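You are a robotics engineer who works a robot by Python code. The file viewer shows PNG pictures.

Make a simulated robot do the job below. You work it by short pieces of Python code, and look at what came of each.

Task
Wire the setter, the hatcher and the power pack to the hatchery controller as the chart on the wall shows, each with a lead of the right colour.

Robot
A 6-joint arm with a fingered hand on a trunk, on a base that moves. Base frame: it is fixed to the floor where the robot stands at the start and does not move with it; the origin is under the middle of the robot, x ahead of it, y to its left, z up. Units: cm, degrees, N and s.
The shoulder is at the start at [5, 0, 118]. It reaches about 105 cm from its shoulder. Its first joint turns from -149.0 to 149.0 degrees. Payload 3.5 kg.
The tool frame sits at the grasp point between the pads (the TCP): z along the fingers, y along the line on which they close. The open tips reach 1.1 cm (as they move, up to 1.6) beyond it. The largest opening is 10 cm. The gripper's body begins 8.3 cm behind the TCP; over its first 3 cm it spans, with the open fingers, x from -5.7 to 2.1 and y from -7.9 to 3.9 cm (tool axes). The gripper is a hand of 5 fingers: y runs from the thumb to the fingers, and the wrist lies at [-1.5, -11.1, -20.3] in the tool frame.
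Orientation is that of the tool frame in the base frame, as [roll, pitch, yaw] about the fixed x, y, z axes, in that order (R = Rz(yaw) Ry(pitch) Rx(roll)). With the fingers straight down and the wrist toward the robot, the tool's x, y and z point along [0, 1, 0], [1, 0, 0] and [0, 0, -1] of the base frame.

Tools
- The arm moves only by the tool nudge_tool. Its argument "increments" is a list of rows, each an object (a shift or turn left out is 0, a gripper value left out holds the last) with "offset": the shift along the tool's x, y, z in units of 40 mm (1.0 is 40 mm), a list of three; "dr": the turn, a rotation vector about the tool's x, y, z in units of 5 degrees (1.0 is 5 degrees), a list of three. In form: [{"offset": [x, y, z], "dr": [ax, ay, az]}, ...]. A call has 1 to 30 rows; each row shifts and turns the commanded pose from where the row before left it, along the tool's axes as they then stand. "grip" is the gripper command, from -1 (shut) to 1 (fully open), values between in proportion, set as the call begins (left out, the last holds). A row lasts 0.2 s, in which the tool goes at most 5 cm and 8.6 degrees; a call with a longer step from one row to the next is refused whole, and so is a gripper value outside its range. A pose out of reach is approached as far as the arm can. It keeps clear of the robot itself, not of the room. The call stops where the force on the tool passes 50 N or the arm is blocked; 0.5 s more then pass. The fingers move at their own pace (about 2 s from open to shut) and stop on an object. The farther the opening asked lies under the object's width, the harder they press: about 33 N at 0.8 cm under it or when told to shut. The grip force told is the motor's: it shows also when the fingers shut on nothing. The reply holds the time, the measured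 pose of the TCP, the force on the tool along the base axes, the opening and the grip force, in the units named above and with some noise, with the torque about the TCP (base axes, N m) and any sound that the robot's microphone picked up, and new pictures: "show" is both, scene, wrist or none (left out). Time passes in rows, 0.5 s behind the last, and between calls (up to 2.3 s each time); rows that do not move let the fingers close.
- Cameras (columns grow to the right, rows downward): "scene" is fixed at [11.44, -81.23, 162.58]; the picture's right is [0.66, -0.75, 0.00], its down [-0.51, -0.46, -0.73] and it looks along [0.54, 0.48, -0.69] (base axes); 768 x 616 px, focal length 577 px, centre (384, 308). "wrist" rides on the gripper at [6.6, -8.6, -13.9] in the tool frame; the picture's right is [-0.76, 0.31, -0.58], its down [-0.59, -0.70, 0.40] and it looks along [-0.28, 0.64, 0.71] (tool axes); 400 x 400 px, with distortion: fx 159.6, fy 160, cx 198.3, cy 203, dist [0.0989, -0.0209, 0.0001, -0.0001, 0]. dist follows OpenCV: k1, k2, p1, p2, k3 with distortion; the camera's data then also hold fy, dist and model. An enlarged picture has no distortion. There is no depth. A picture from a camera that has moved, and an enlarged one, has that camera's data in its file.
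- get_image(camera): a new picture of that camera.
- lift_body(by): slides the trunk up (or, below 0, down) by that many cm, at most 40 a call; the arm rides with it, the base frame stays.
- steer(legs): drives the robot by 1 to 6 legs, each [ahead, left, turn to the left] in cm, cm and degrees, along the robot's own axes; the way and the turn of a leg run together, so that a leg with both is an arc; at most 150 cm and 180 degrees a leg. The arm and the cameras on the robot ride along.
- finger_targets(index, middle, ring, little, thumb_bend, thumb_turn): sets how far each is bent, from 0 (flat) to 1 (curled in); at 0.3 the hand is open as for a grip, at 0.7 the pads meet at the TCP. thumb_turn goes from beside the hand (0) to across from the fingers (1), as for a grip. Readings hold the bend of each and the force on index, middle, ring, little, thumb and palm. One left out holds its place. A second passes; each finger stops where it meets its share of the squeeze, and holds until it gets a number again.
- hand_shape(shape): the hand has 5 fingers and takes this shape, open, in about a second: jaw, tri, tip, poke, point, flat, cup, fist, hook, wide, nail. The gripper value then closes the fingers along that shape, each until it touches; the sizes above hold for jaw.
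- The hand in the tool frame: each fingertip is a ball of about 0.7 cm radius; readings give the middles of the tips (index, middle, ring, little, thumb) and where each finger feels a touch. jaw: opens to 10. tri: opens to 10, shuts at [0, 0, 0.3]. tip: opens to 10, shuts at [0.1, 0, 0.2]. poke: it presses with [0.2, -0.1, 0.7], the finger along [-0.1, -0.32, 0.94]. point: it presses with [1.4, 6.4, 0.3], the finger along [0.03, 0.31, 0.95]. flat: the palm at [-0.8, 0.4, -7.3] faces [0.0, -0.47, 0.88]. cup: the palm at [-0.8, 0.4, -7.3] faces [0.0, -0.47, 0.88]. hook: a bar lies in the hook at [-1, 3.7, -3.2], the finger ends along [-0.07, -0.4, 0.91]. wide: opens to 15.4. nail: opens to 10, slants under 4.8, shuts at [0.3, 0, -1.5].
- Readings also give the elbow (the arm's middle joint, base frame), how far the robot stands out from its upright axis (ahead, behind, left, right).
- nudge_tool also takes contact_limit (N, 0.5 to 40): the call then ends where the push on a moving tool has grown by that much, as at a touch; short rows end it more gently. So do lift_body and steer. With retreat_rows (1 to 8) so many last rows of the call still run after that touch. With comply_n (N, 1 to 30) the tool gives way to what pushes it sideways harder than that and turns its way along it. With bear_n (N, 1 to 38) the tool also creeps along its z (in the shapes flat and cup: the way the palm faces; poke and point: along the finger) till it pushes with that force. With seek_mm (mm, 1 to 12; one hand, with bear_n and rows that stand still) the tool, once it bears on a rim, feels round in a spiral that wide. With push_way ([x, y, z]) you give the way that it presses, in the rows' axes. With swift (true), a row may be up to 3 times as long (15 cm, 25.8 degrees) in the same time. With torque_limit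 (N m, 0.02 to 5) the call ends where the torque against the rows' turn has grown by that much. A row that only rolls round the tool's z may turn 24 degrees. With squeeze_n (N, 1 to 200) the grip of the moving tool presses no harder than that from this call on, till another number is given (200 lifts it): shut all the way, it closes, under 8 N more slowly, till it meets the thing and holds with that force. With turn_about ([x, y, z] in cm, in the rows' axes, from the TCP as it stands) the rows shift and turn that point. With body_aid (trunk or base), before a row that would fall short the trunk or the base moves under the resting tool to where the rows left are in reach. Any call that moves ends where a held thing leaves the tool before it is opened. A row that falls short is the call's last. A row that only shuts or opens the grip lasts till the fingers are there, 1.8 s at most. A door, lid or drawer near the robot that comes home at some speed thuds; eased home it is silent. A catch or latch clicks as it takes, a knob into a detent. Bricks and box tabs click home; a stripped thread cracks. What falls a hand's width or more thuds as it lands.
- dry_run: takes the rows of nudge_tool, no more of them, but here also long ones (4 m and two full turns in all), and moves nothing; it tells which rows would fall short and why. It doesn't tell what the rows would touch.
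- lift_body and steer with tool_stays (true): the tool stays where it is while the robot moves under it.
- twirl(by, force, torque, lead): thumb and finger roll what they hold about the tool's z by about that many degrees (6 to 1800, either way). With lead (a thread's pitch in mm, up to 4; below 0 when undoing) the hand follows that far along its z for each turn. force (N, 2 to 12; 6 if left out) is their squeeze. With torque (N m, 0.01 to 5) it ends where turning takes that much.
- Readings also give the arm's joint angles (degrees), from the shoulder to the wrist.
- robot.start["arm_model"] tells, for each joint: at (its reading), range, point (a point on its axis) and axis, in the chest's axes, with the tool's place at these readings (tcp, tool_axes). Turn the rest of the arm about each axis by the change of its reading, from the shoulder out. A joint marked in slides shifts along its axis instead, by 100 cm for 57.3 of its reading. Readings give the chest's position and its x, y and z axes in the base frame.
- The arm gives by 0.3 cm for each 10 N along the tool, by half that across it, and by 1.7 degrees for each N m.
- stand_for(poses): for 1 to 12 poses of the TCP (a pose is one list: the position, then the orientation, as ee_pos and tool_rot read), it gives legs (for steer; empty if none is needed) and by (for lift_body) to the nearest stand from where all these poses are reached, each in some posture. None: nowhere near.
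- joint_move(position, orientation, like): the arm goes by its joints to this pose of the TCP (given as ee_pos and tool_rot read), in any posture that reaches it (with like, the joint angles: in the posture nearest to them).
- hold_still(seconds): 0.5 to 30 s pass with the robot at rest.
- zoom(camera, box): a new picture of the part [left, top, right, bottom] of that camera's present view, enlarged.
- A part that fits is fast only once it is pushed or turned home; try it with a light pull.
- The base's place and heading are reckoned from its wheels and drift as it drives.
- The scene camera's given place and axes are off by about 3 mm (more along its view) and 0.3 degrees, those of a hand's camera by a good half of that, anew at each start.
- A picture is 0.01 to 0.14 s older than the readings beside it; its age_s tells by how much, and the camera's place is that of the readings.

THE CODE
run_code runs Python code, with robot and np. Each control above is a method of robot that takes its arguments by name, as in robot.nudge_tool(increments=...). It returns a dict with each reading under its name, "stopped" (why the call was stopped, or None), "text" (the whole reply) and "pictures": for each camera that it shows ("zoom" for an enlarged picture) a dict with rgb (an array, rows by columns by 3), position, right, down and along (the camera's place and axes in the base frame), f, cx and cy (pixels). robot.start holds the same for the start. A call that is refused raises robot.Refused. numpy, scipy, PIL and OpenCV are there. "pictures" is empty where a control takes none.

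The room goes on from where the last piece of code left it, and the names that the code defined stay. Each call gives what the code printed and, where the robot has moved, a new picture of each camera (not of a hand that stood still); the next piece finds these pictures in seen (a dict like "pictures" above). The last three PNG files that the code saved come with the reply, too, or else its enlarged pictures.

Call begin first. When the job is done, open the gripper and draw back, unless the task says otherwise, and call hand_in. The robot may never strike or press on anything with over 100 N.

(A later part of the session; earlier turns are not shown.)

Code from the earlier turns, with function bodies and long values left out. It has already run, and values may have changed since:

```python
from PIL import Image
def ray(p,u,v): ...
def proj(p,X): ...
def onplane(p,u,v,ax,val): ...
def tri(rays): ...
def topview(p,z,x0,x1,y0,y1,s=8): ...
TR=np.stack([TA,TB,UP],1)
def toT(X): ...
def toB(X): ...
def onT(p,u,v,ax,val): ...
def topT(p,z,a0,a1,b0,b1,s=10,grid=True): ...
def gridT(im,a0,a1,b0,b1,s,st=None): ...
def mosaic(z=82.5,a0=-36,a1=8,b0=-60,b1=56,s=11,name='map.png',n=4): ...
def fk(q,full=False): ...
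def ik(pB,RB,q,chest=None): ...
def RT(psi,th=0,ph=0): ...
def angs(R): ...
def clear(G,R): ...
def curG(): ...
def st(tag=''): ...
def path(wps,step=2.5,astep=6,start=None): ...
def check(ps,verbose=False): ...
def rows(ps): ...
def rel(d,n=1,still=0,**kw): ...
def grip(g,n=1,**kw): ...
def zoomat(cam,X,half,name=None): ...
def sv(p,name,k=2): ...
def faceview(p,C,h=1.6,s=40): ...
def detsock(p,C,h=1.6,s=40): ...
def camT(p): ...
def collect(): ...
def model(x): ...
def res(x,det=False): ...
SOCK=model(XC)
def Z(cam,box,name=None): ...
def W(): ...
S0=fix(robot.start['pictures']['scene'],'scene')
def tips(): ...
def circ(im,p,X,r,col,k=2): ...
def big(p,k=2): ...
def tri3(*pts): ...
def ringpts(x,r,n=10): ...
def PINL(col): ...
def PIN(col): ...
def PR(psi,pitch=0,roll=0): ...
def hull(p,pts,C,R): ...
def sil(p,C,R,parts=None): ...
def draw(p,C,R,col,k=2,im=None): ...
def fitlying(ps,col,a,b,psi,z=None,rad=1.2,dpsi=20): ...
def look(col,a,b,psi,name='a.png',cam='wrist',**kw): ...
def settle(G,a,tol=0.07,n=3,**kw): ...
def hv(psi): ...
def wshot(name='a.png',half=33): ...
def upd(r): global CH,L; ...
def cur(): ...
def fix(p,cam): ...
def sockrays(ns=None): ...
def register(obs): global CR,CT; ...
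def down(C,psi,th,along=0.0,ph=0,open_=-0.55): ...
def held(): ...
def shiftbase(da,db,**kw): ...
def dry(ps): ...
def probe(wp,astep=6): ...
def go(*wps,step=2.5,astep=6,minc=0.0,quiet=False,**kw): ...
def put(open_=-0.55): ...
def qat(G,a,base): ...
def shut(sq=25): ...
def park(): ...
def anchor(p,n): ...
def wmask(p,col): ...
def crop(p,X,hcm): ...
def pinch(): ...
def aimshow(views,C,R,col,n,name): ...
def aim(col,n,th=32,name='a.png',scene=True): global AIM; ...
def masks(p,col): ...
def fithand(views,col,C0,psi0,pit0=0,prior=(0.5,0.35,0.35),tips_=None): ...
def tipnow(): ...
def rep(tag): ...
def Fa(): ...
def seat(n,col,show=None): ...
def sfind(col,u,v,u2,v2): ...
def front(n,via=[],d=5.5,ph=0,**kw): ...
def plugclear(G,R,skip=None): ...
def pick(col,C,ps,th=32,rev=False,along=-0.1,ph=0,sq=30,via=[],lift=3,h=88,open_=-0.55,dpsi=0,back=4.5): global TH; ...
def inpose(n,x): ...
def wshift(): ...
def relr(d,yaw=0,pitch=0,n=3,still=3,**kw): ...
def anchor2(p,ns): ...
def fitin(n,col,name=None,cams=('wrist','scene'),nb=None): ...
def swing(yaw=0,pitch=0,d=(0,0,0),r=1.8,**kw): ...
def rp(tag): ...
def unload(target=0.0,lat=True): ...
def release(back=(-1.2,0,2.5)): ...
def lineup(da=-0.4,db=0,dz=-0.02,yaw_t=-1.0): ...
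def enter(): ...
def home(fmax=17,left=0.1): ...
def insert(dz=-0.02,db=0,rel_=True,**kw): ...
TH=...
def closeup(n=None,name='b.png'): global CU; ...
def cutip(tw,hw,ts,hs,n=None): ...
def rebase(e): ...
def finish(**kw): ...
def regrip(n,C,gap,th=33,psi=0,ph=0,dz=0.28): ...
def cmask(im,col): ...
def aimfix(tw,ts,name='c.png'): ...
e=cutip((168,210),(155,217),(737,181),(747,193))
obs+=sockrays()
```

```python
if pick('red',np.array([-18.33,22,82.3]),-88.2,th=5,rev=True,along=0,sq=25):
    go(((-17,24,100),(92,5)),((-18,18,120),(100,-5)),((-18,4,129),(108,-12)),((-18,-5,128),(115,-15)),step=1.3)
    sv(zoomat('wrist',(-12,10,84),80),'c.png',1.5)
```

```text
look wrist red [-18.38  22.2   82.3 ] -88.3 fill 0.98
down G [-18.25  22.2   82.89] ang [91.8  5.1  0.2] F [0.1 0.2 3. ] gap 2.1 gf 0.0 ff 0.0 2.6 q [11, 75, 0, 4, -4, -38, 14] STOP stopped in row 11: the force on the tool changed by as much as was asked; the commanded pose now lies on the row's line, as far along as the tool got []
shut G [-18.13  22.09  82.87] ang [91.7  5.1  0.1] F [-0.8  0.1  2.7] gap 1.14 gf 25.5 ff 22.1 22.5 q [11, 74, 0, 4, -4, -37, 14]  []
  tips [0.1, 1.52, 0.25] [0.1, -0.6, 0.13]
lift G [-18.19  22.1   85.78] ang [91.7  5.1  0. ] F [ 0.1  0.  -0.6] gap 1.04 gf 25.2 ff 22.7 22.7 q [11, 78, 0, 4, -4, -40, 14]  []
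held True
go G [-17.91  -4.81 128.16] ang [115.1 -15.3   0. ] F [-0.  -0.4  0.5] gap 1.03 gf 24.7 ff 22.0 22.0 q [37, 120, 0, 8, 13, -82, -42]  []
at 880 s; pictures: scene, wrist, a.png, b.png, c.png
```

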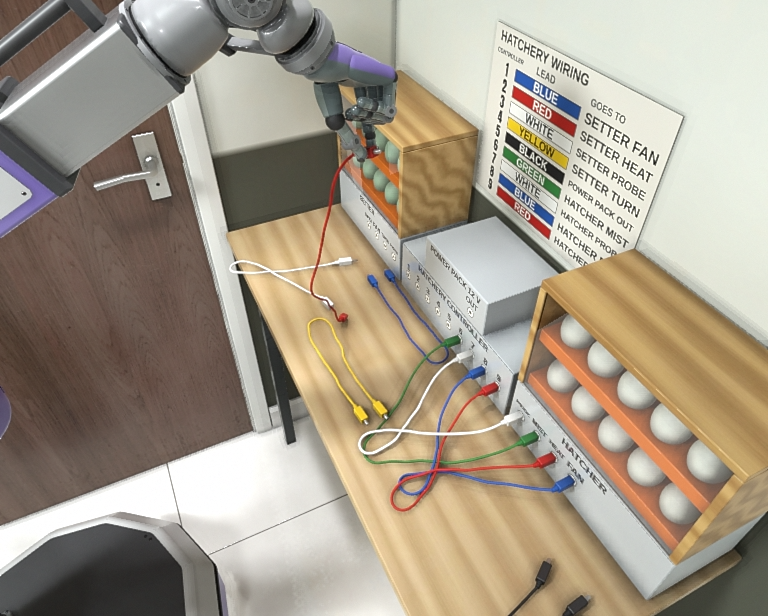

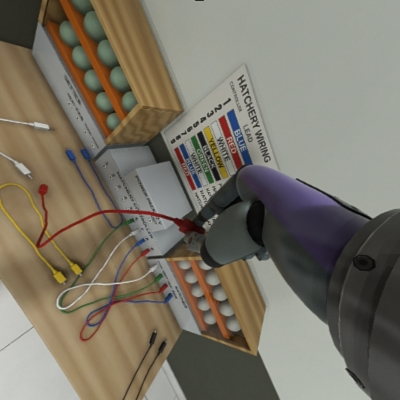

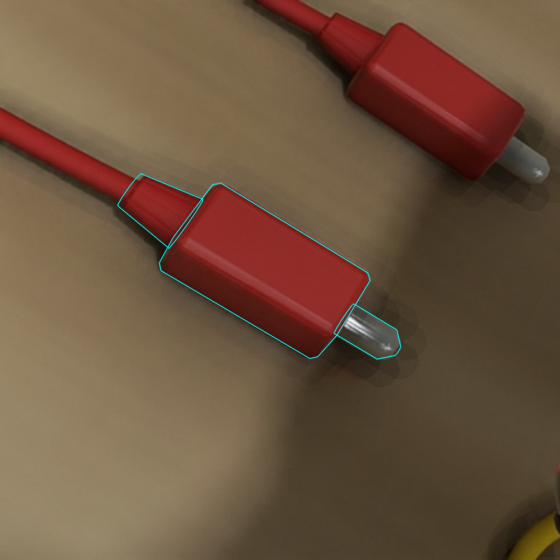

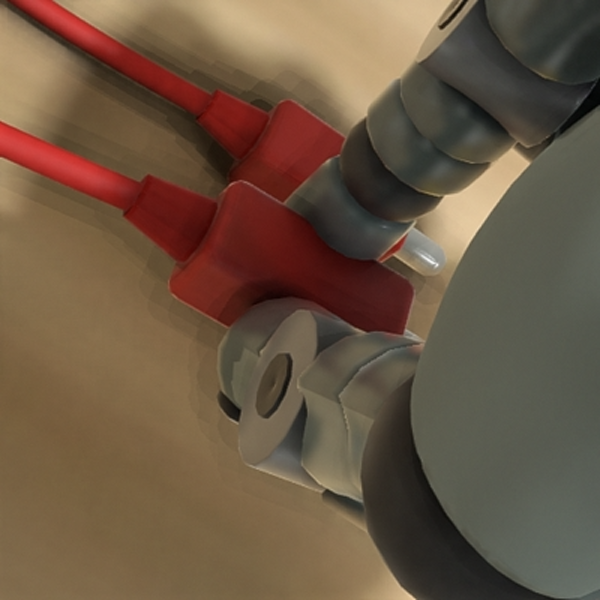

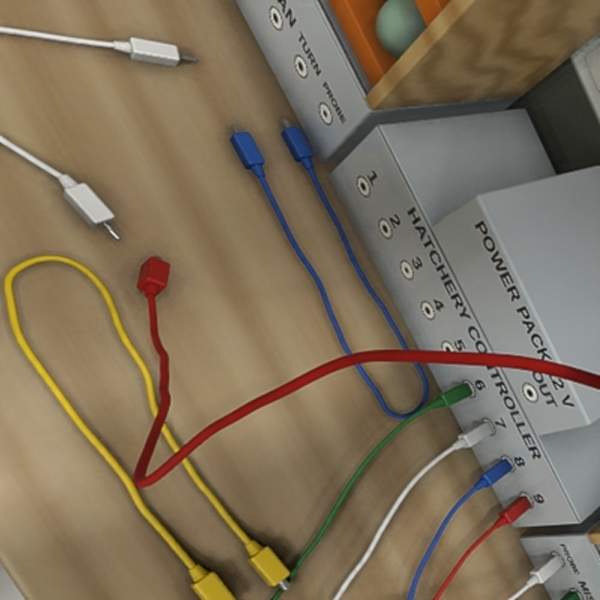

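```python
go(((-12,-5,134),(115,-18)),step=1)
upd(robot.hold_still(seconds=1.5))
p=zoomat('wrist',(-12,6,84),60);Image.fromarray(topT(p,82.5,-25,3,-10,22,16)).save('a.png')
sv(zoomat('scene',(-12,6,84),60),'b.png',1)
```

```text
go G [-11.89  -5.08 133.91] ang [114.9 -17.7   0.2] F [-0.9  0.1 -0.4] gap 1.02 gf 25.0 ff 21.8 21.8 q [35, 122, 0, 12, 10, -83, -41]  []
at 887 s; pictures: scene, wrist, a.png, b.png
```

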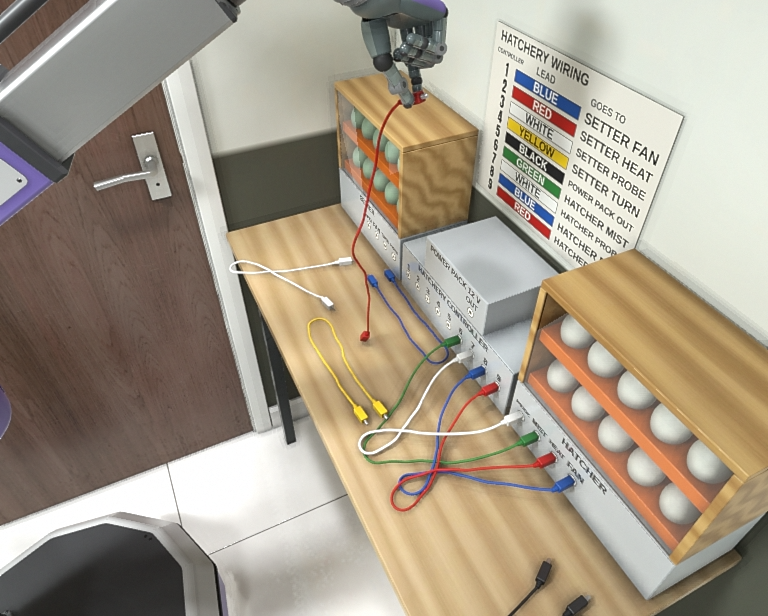

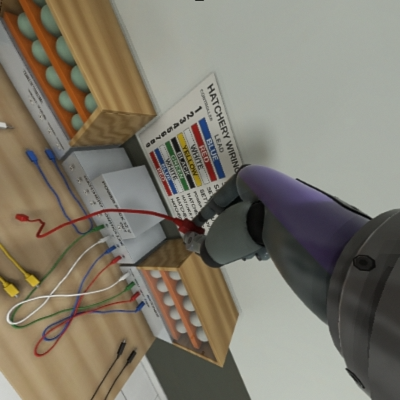

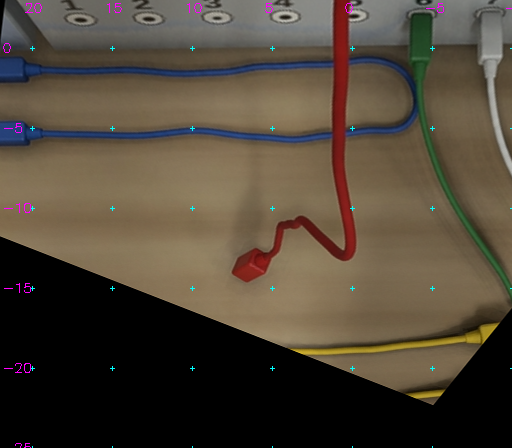

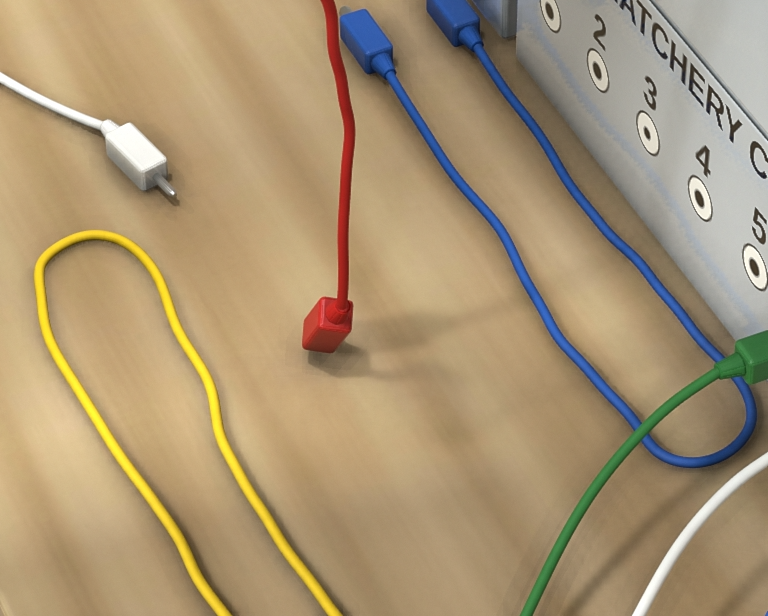

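```python
go(((-9,-6,134.5),(115,-18)),((-21,-7,124),(130,-20)),((-19,-3,110),(158,-20)),((-13,0.5,95),(172,-5)),step=1.2,astep=4)
Image.fromarray(topT(W(),82.5,-34,3,-15,25,16)).save('a.png')
```

```text
go G [-12.69   0.48  95.11] ang [172.2  -5.2  -0.2] F [-0.2 -0.3 -0.3] gap 0.9 gf 25.5 ff 22.7 22.7 q [38, 88, 0, 12, 38, -89, -100]  []
at 897 s; pictures: scene, wrist, a.png
```

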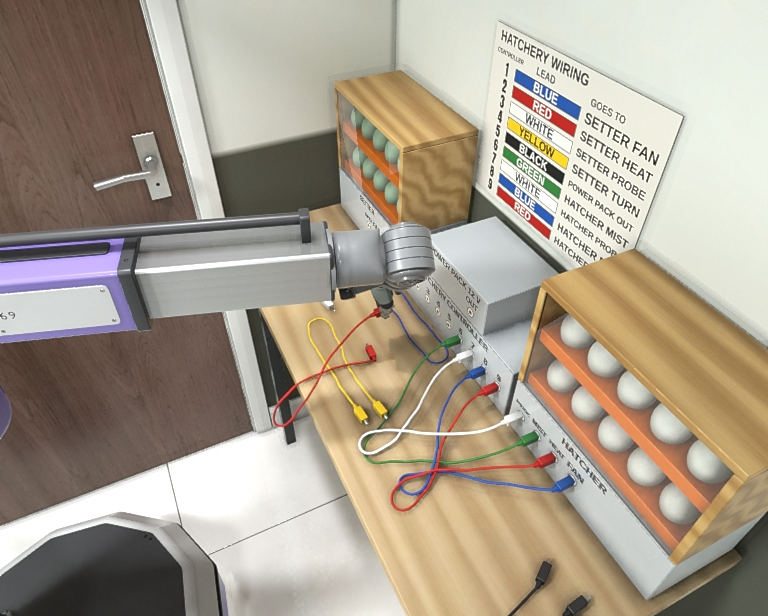

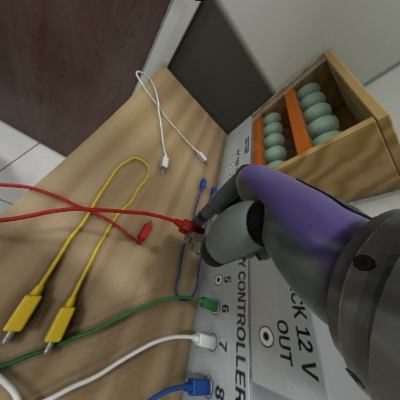

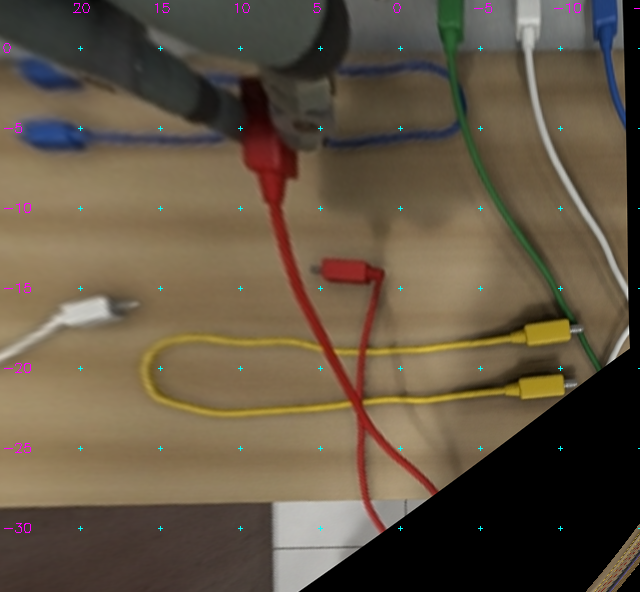

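```python
go(((-10,-0.5,88),(175,3)),((-9.3,-0.5,84),(175,5)),step=1,astep=4)
put()
go(((-13,1,92),(165,-8)),((-14,8,92),(100,-5)),((-10,15,90),(88,30)),quiet=True)
go(((-6.2,17,88),(90,32)),quiet=True)
C,ps=look('blue',-5.5,22,90,'a.png')
print(clear(C+[0.25,0,.7],RT(ps,32)))
```

```text
go G [-9.68 -0.29 84.11] ang [175.    4.9   0. ] F [-0.7 -1.2 -0.1] gap 0.97 gf 25.0 ff 23.5 23.6 q [37, 80, 0, 17, 36, -91, -100]  []
put G [-9.64 -0.32 82.96] ang [175.   5.   0.] F [-1.  -0.2  0.5] gap 1.03 gf 24.6 ff 23.8 24.7 q [37, 79, 0, 17, 36, -91, -101] STOP stopped in row 14: the force on the tool changed by as much as was asked; the commanded pose now lies on the row's line, as far along as the tool got []
up G [-9.57 -0.53 86.54] ang [175.    4.9   0. ] F [0.4 0.3 0.5] gap 2.2 gf 0.0 ff 0.1 0.1 q [37, 82, 0, 16, 36, -93, -100]  []
look wrist blue [-5.23 21.87 82.3 ] 90.1 fill 0.96
(np.float64(0.5), 'setter', 1)
at 914 s; pictures: scene, wrist, a.png
```

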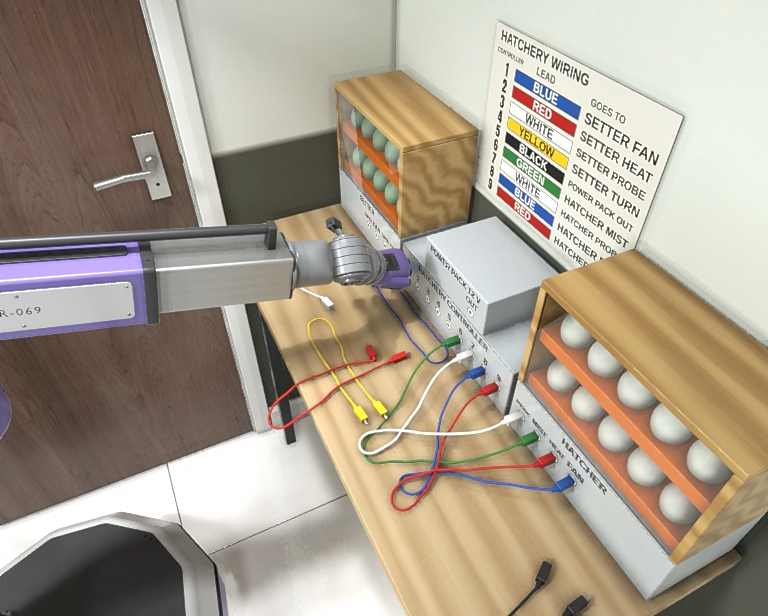

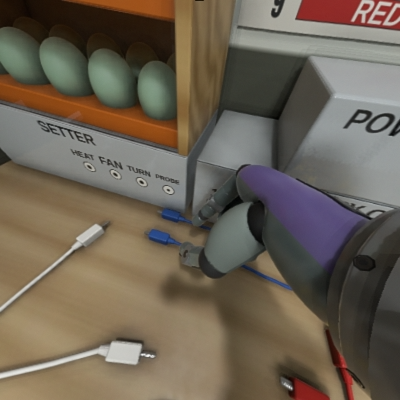

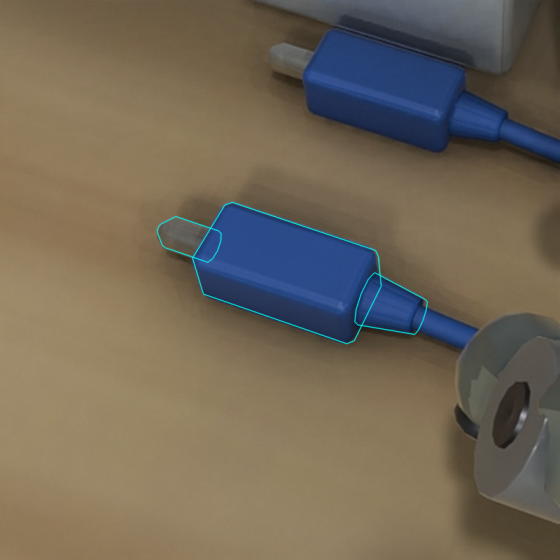

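```python
go(((-12,22,91),(50,32)),((-13,29,89),(-5,32)),quiet=True)
X=onT(S0,345,261,2,82.3);print(X)
C,ps=look('white',X[0],X[1],-20,'a.png');print(clear(C+[0,0,.7],RT(ps,32)))
if pick('white',C,ps,h=88):
    go(((-11,29,100),(20,32)),((-11,27,120),(60,35)),((-9,22,136),(70,38)),step=1.3)
    upd(robot.hold_still(seconds=1.5))
    sv(zoomat('scene',(-15,18,88),80),'c.png',1)
```

```text
[-8.2  30.61 82.3 ]
look wrist white [-7.84 30.4  82.3 ] -15.9 fill 0.84
(np.float64(1.3), 'table', 8)
look wrist white [-7.83 30.25 82.3 ] -18.4 fill 0.77
down G [-7.87 30.08 83.04] ang [-18.4  31.9   0.3] F [0.1 0.4 2.1] gap 2.28 gf 0.0 ff 0.0 1.3 q [-7, 76, 0, 17, -46, -90, 155] STOP stopped in row 11: the force on the tool changed by as much as was asked; the commanded pose now lies on the row's line, as far along as the tool got []
shut G [-7.87 30.09 83.  ] ang [-18.4  31.9   0.1] F [ 0.1 -0.   0.1] gap 1.47 gf 14.0 ff 11.6 11.5 q [-7, 76, 0, 17, -46, -90, 155]  []
  tips [0.08, 1.44, 0.32] [0.12, -0.83, 0.18]
lift G [-7.83 29.98 85.91] ang [-18.4  31.9   0.1] F [ 0.4  0.4 -0.1] gap 1.48 gf 13.9 ff 11.5 11.5 q [-7, 78, 0, 16, -46, -92, 153]  []
held True
go G [ -8.94  21.94 135.99] ang [69.9 37.8 -0.2] F [0.2 0.7 0.6] gap 0.45 gf 13.4 ff 12.3 12.3 q [17, 120, 0, 10, 11, -71, 40]  []
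at 942 s; pictures: scene, wrist, a.png, b.png, c.png
```

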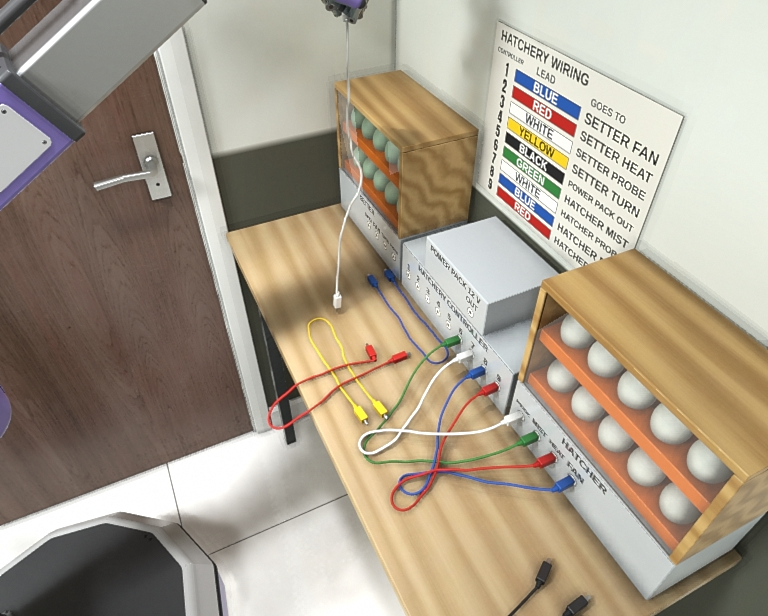

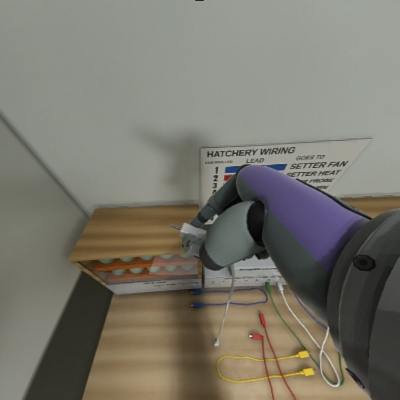

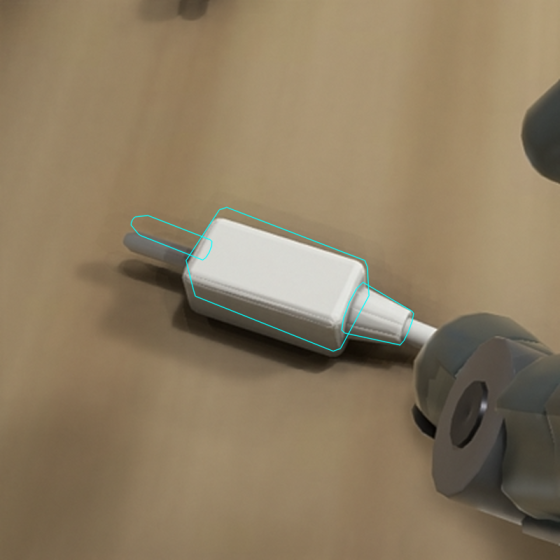

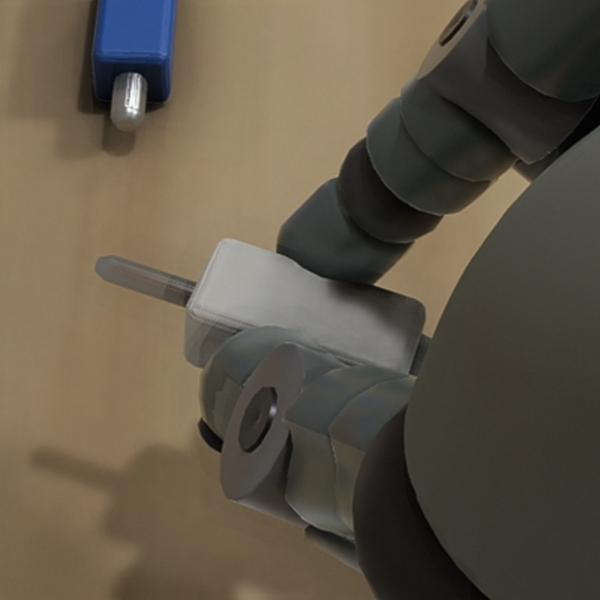

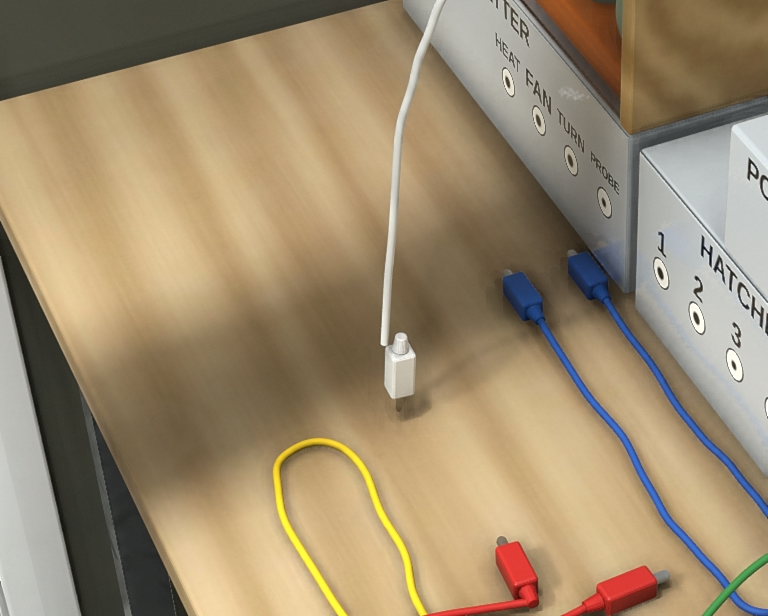

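```python
upd(robot.hold_still(seconds=1))
X=onT(S0,337,302,2,84);print(X)
sv(zoomat('scene',X,25),'a.png',1);sv(zoomat('wrist',X,20),'b.png',1.5)
```

```text
[-15.42  17.23  84.  ]
at 946 s; pictures: scene, wrist, a.png, b.png
```

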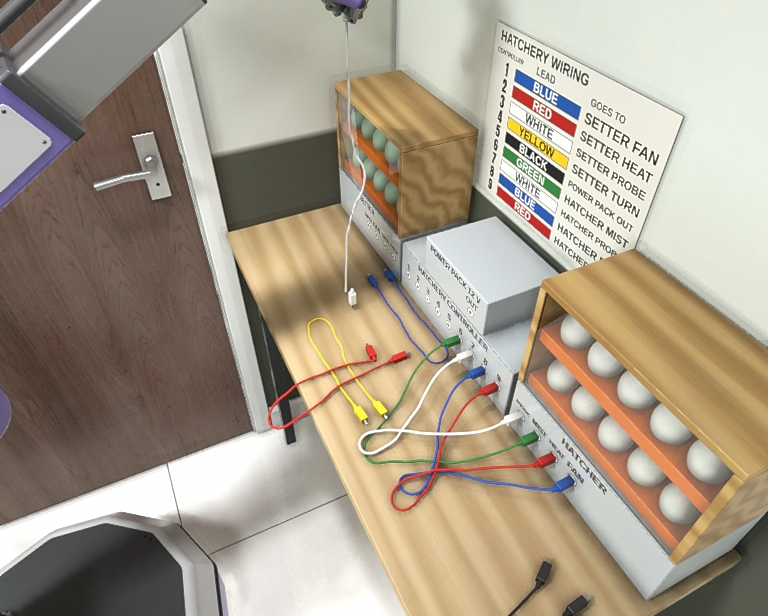

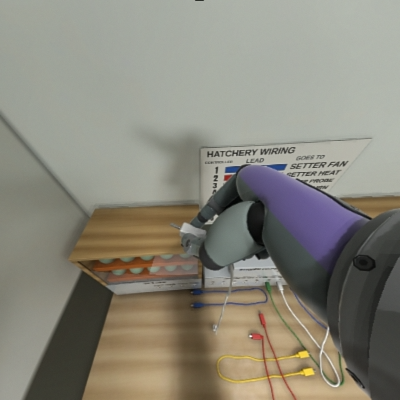

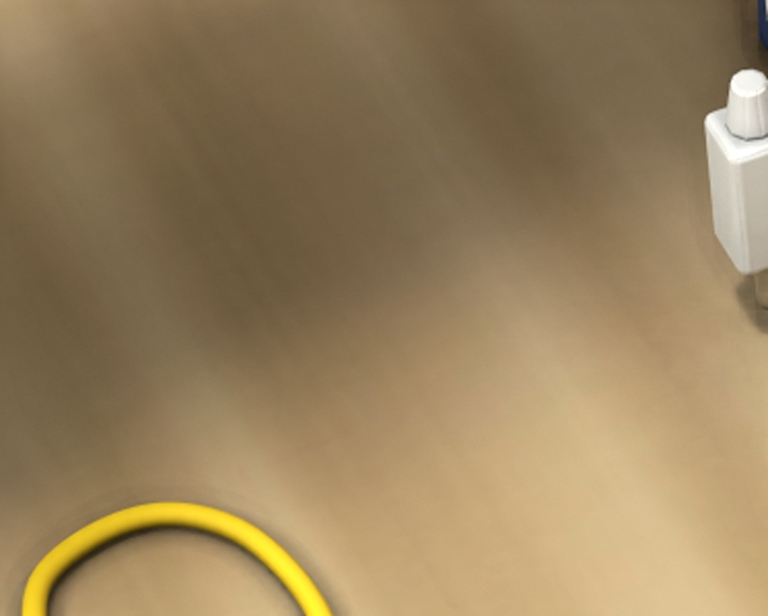

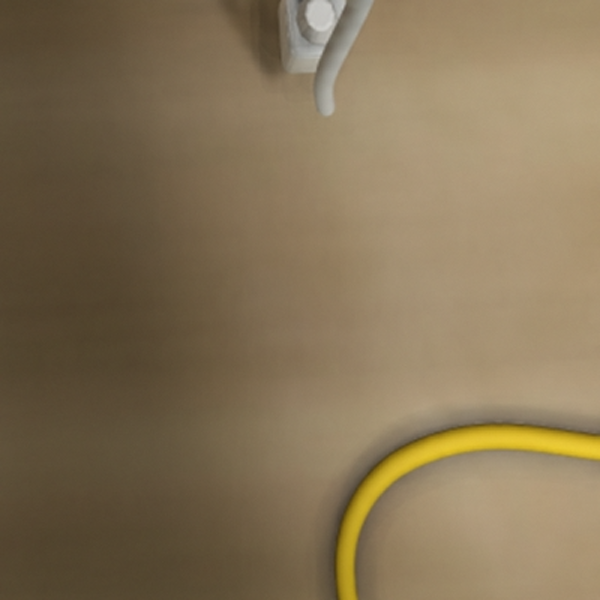

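```python
go(((-8,21,134.5),(70,38)),step=0.5);upd(robot.hold_still(seconds=1.5))
sv(zoomat('scene',(-12,16,84),45),'a.png',1)
go(((-15,18,127),(50,36)),((-17,13,113),(25,32)),((-11,9,97),(5,32)),step=1.2,astep=3)
front('3',via=[((-7,8.3,91),(0,32))],d=5.7)
p=aim('white','3',th=TH,name='c.png')
```

```text
go G [ -8.25  21.29 134.67] ang [70.  38.   0.2] F [ 0.2 -1.  -0.2] gap 1.52 gf 13.7 ff 12.0 11.9 q [18, 119, 0, 10, 12, -70, 39]  []
go G [-11.08   9.08  97.1 ] ang [ 5.  32.1 -0.1] F [ 0.8 -0.1 -0.1] gap 0.94 gf 13.4 ff 11.4 11.4 q [11, 86, 0, 6, -45, -67, 119]  []
go G [-5.71  8.23 86.81] ang [ 0.1 32.  -0.2] F [-0.7  0.6 -0.6] gap 0.94 gf 13.8 ff 11.4 11.4 q [12, 77, 0, 10, -48, -64, 129]  []
aim 3 anchors None [ 0.    0.06 -0.06] C-pinch [-0.02  0.14 -0.86] ang [-1.3  5.4  2.2] tip-sock [-2.94  0.04 -0.13]
at 963 s; pictures: scene, wrist, a.png, c.png
```

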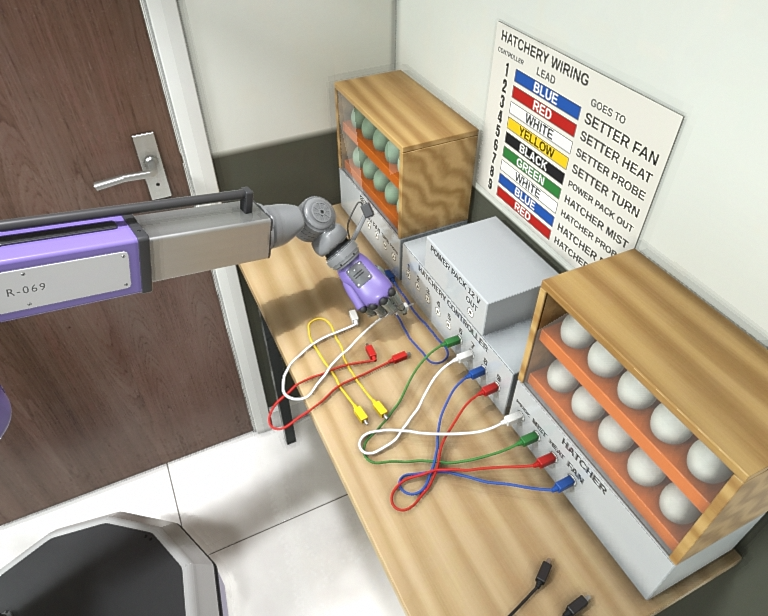

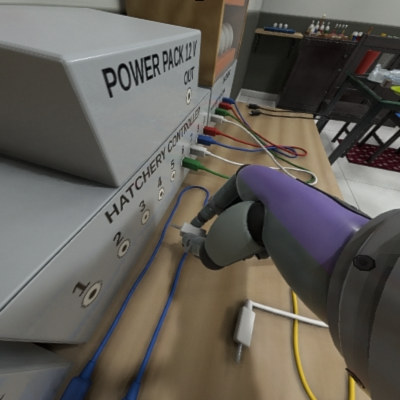

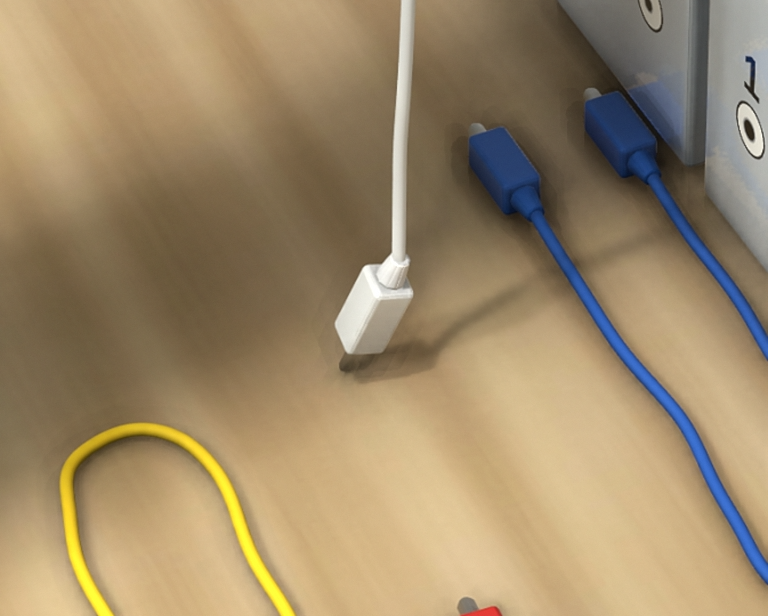

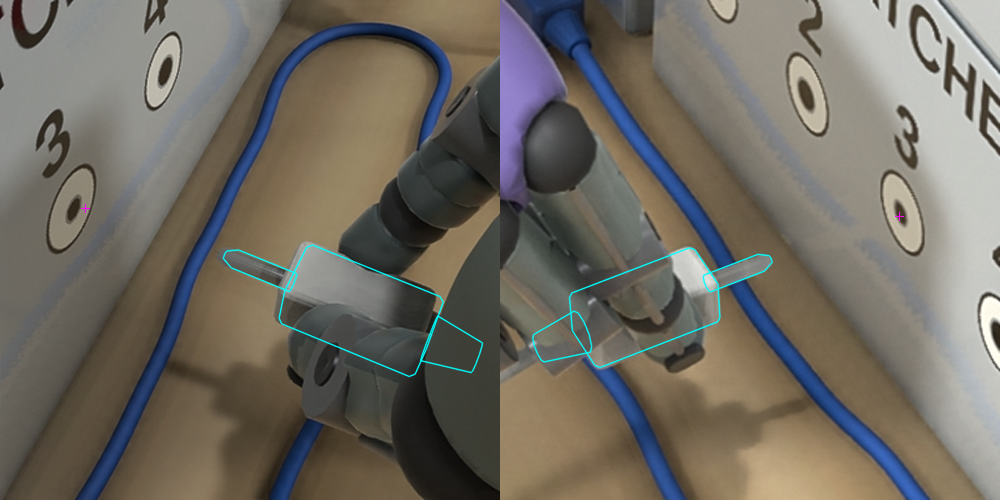

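```python
def anchor(p,n):
    D=detsock(p,SOCK[n],h=2.4)
    if D is None: return p,None
    o=toT(p['position']);d=(D-o)/np.linalg.norm(D-o);s=SOCK[n]-D;s=s-d*(d@s)
    q=dict(p);q['position']=p['position']+TR@s;return q,s
aim('white','3',th=TH,name='c.png')
AIM['an']=(AIM['an'][0],min(AIM['an'][1],2),0)
lineup(da=-0.4);closeup();print(tipnow()-SOCK[AIM['n']])
```

```text
aim 3 anchors [-0.16 -0.19  0.03] [ 0.03 -0.01  0.  ] C-pinch [-0.1 -0.  -0.7] ang [-1.   4.9  1.7] tip-sock [-3.02 -0.09  0.01]
[-0.37 -0.13  0.15]
at 967 s; pictures: scene, wrist, c.png, b.png
```

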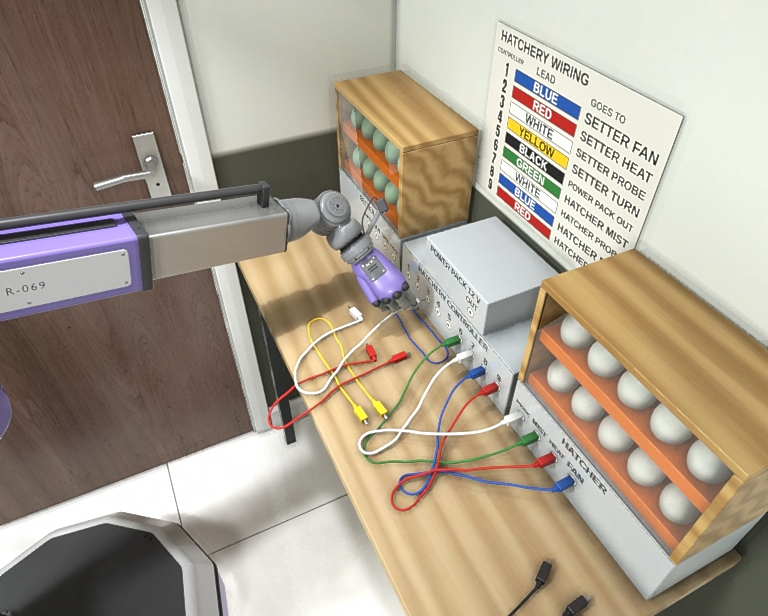

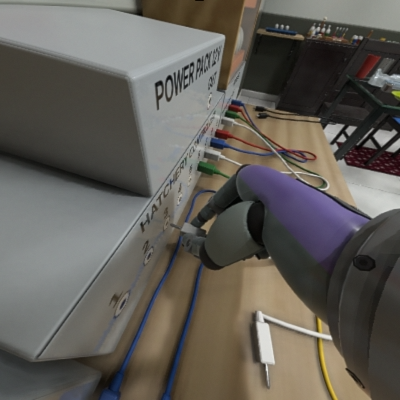

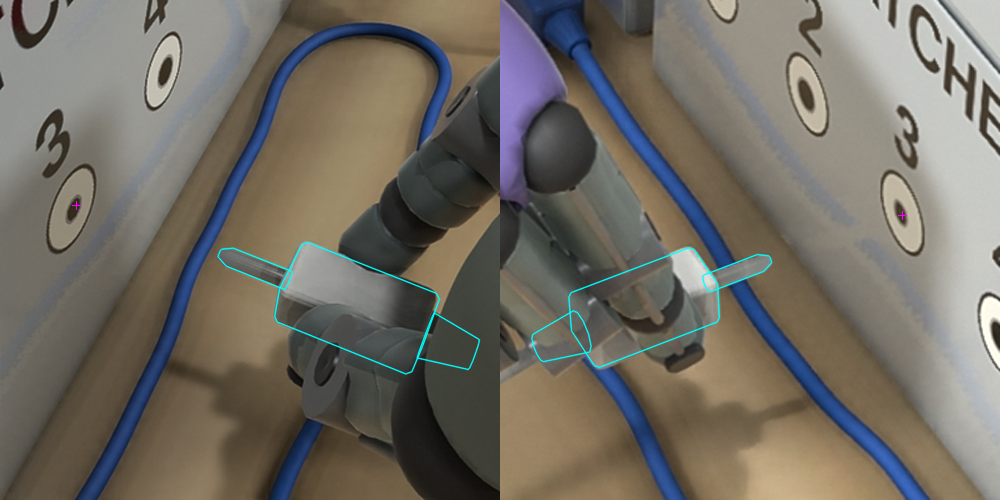

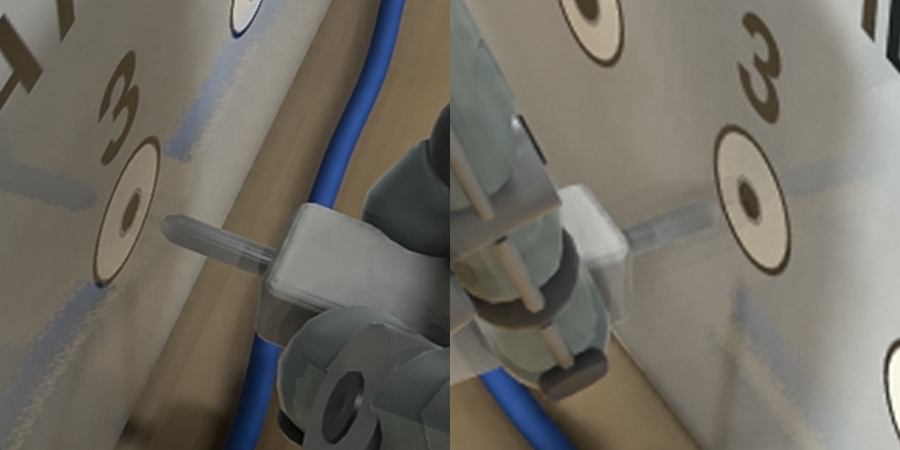

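```python
e=cutip((160,222),(131,211),(716,209),(749,200))
relr((0.15,-e[1],-e[2]),n=2);rebase([e[0]+0.15,0,0])
rel((1.1,0,-0.02),n=14,contact_limit=5.5);rep('enter')
finish(left=0.05)
```

```text
tip [-0.39  0.03  0.01] [0.03, 0.03]
enter tip [ 0.06 -0.01  0.14] F [-0.5 -0.2 -0.8] ff 26.8 27.3 tips [0.08, 1.18, 0.33] [0.39, -0.94, 0.32] stopped in row 9: the force on the tool  []
  d 0.38 F [-2.4  0.5  0.1] tx 0.03
  d 0.55 F [-3.  -0.4 -0.2] tx 0.08
  d 0.72 F [-4.2 -0.4  0.4] tx 0.10
  d 0.79 F [-7.  -1.   1.9] tx 0.10
  d 0.94 F [-8.6 -0.   2. ] tx -0.03
  d 1.06 F [-11.2  -1.7   1.8] tx -0.17
  d 1.28 F [-8.9 -1.   2. ] tx -0.02
  d 1.45 F [-10.9  -1.4   2.4] tx -0.02
  d 1.52 F [-14.7  -1.9   1.2] tx -0.15
  d 1.87 F [-15.7   0.2   3.2] tx -0.42
  d 1.95 F [-17.4  -0.1   1.1] tx -0.42
pull G-S [-0.92  0.25  0.66] F [ 2.2 -1.1  1.4] M [ 0.01 -0.01  0.03] ff 28.8 27.9 tips [0.02, 1.35, 0.25] [0.03, -0.78, 0.22] 
back G-S [-0.65  0.3   0.78] F [-7.4 -1.4 -0.2] M [-0.02  0.06 -0.04] ff 28.6 27.0 tips [0.02, 1.35, 0.25] [-0.08, -0.79, 0.16] 
seat 3 white gap 0.06 side 0.07 roll 2
at 1008 s; pictures: scene, wrist, b.png
```

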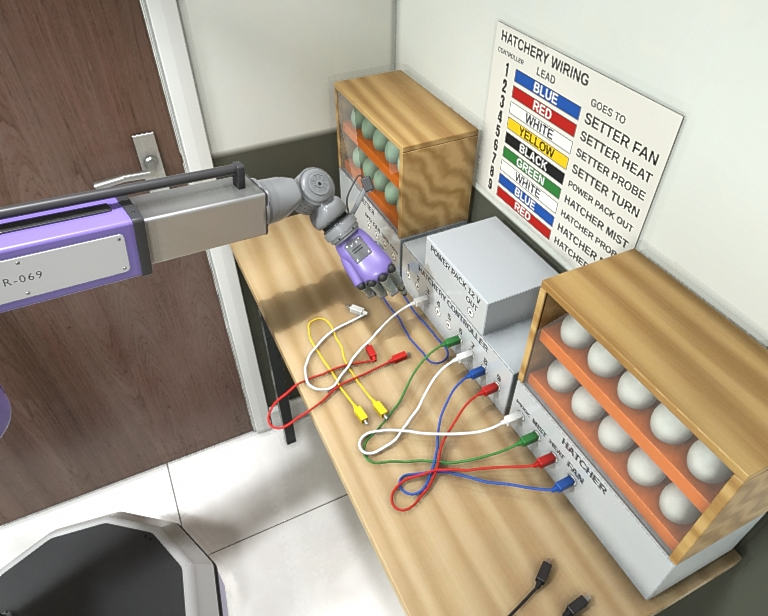

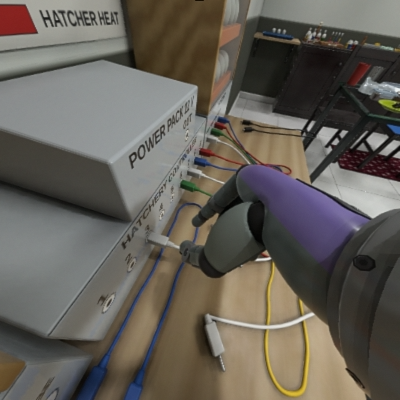

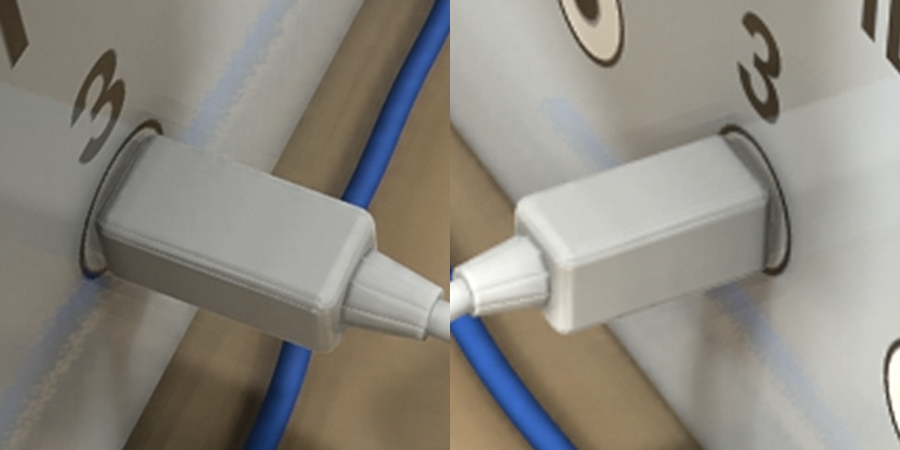

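```python
if pick('blue',np.array([-5.23,21.87,82.3]),90.1,h=89,via=[((-10,12,93),(30,32)),((-8,16,91),(80,32))],open_=-0.58):
    go(((-8,30,87),(90,32)),((-11,40,92),(88,32)),((-13,42,110),(80,32)),((-11,42,126),(70,35)),step=1.3)
    upd(robot.hold_still(seconds=1))
    sv(zoomat('scene',(-12,30,90),80),'c.png',1)
```

```text
look wrist blue [-5.25 21.76 82.3 ] 90.3 fill 0.96
down G [-4.93 21.62 82.93] ang [90.4 31.9  0.2] F [0.6 1.  3.1] gap 1.96 gf 0.0 ff 0.0 3.1 q [21, 74, 0, 11, 40, -40, -11] STOP stopped in row 10: the force on the tool changed by as much as was asked; the commanded pose now lies on the row's line, as far along as the tool got []
shut G [-4.87 21.66 82.9 ] ang [90.5 31.9  0.1] F [0.  0.3 0.8] gap 1.35 gf 13.5 ff 13.0 13.2 q [21, 74, 0, 11, 40, -39, -11]  []
  tips [0.12, 1.33, 0.31] [0.12, -0.81, 0.29]
lift G [-4.74 21.67 85.87] ang [90.5 31.9  0.1] F [-0.2  0.1  0. ] gap 1.29 gf 13.5 ff 11.4 11.4 q [21, 77, 0, 11, 38, -41, -8]  []
held True
go G [-11.18  42.02 125.97] ang [70.1 34.6  0. ] F [-0.4  0.   0.9] gap 0.98 gf 13.4 ff 11.8 11.7 q [-3, 112, 0, 10, -7, -63, 58]  []
at 1034 s; pictures: scene, wrist, a.png, b.png, c.png
```

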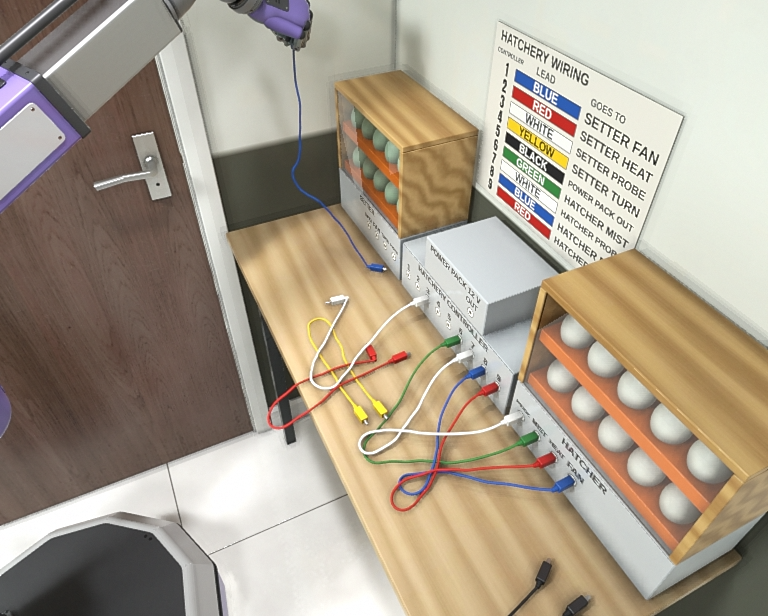

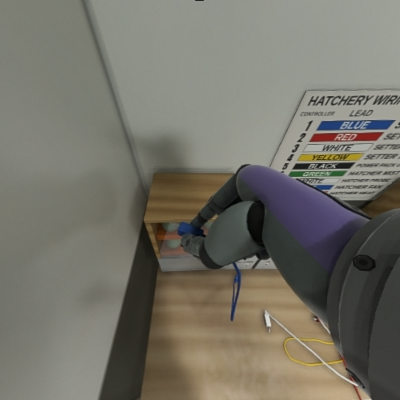

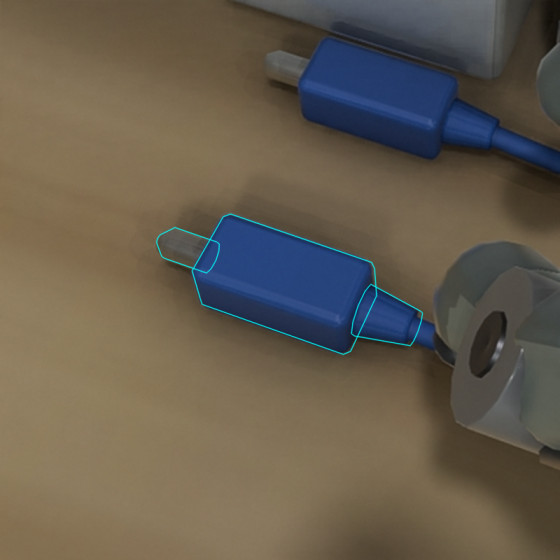

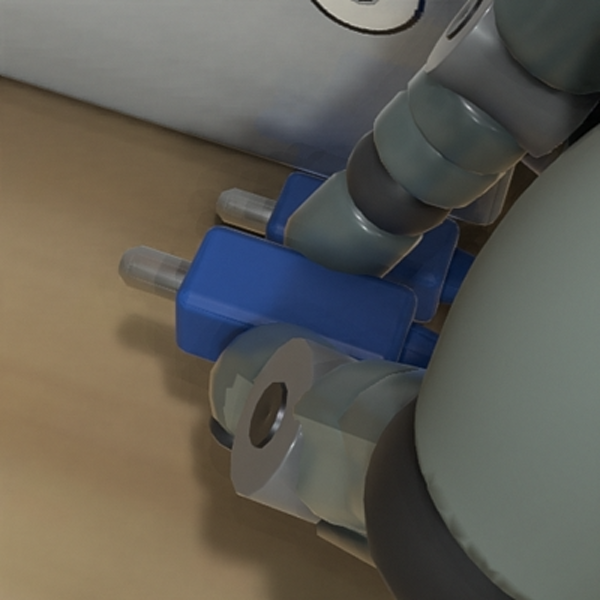

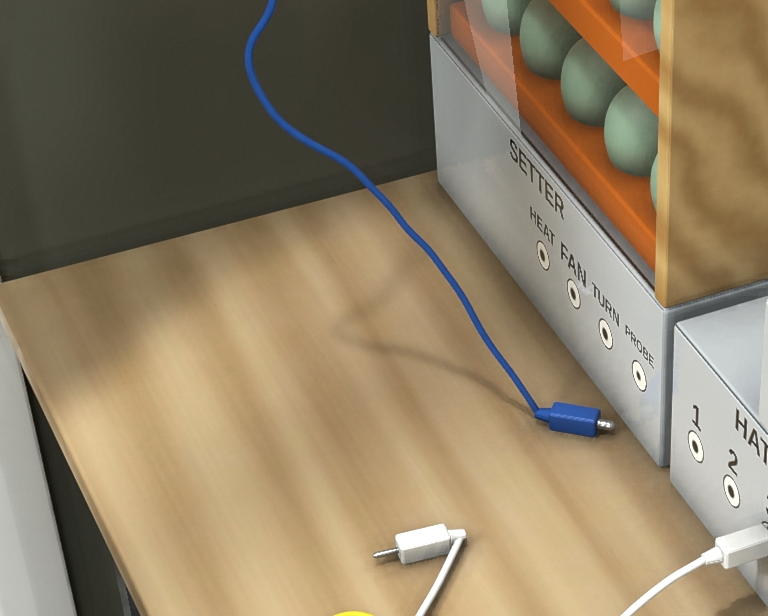

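```python
go(((-10,45,135.5),(65,36)),step=0.7)
upd(robot.hold_still(seconds=2))
sv(zoomat('scene',(-12,36,86),50),'c.png',1)
```

```text
go G [ -9.87  45.06 135.61] ang [65.1 36.2  0.2] F [-0.1  0.5  0.6] gap 1.25 gf 13.8 ff 12.2 12.2 q [-6, 118, 0, 13, -12, -70, 65]  []
at 1041 s; pictures: scene, wrist, c.png
```

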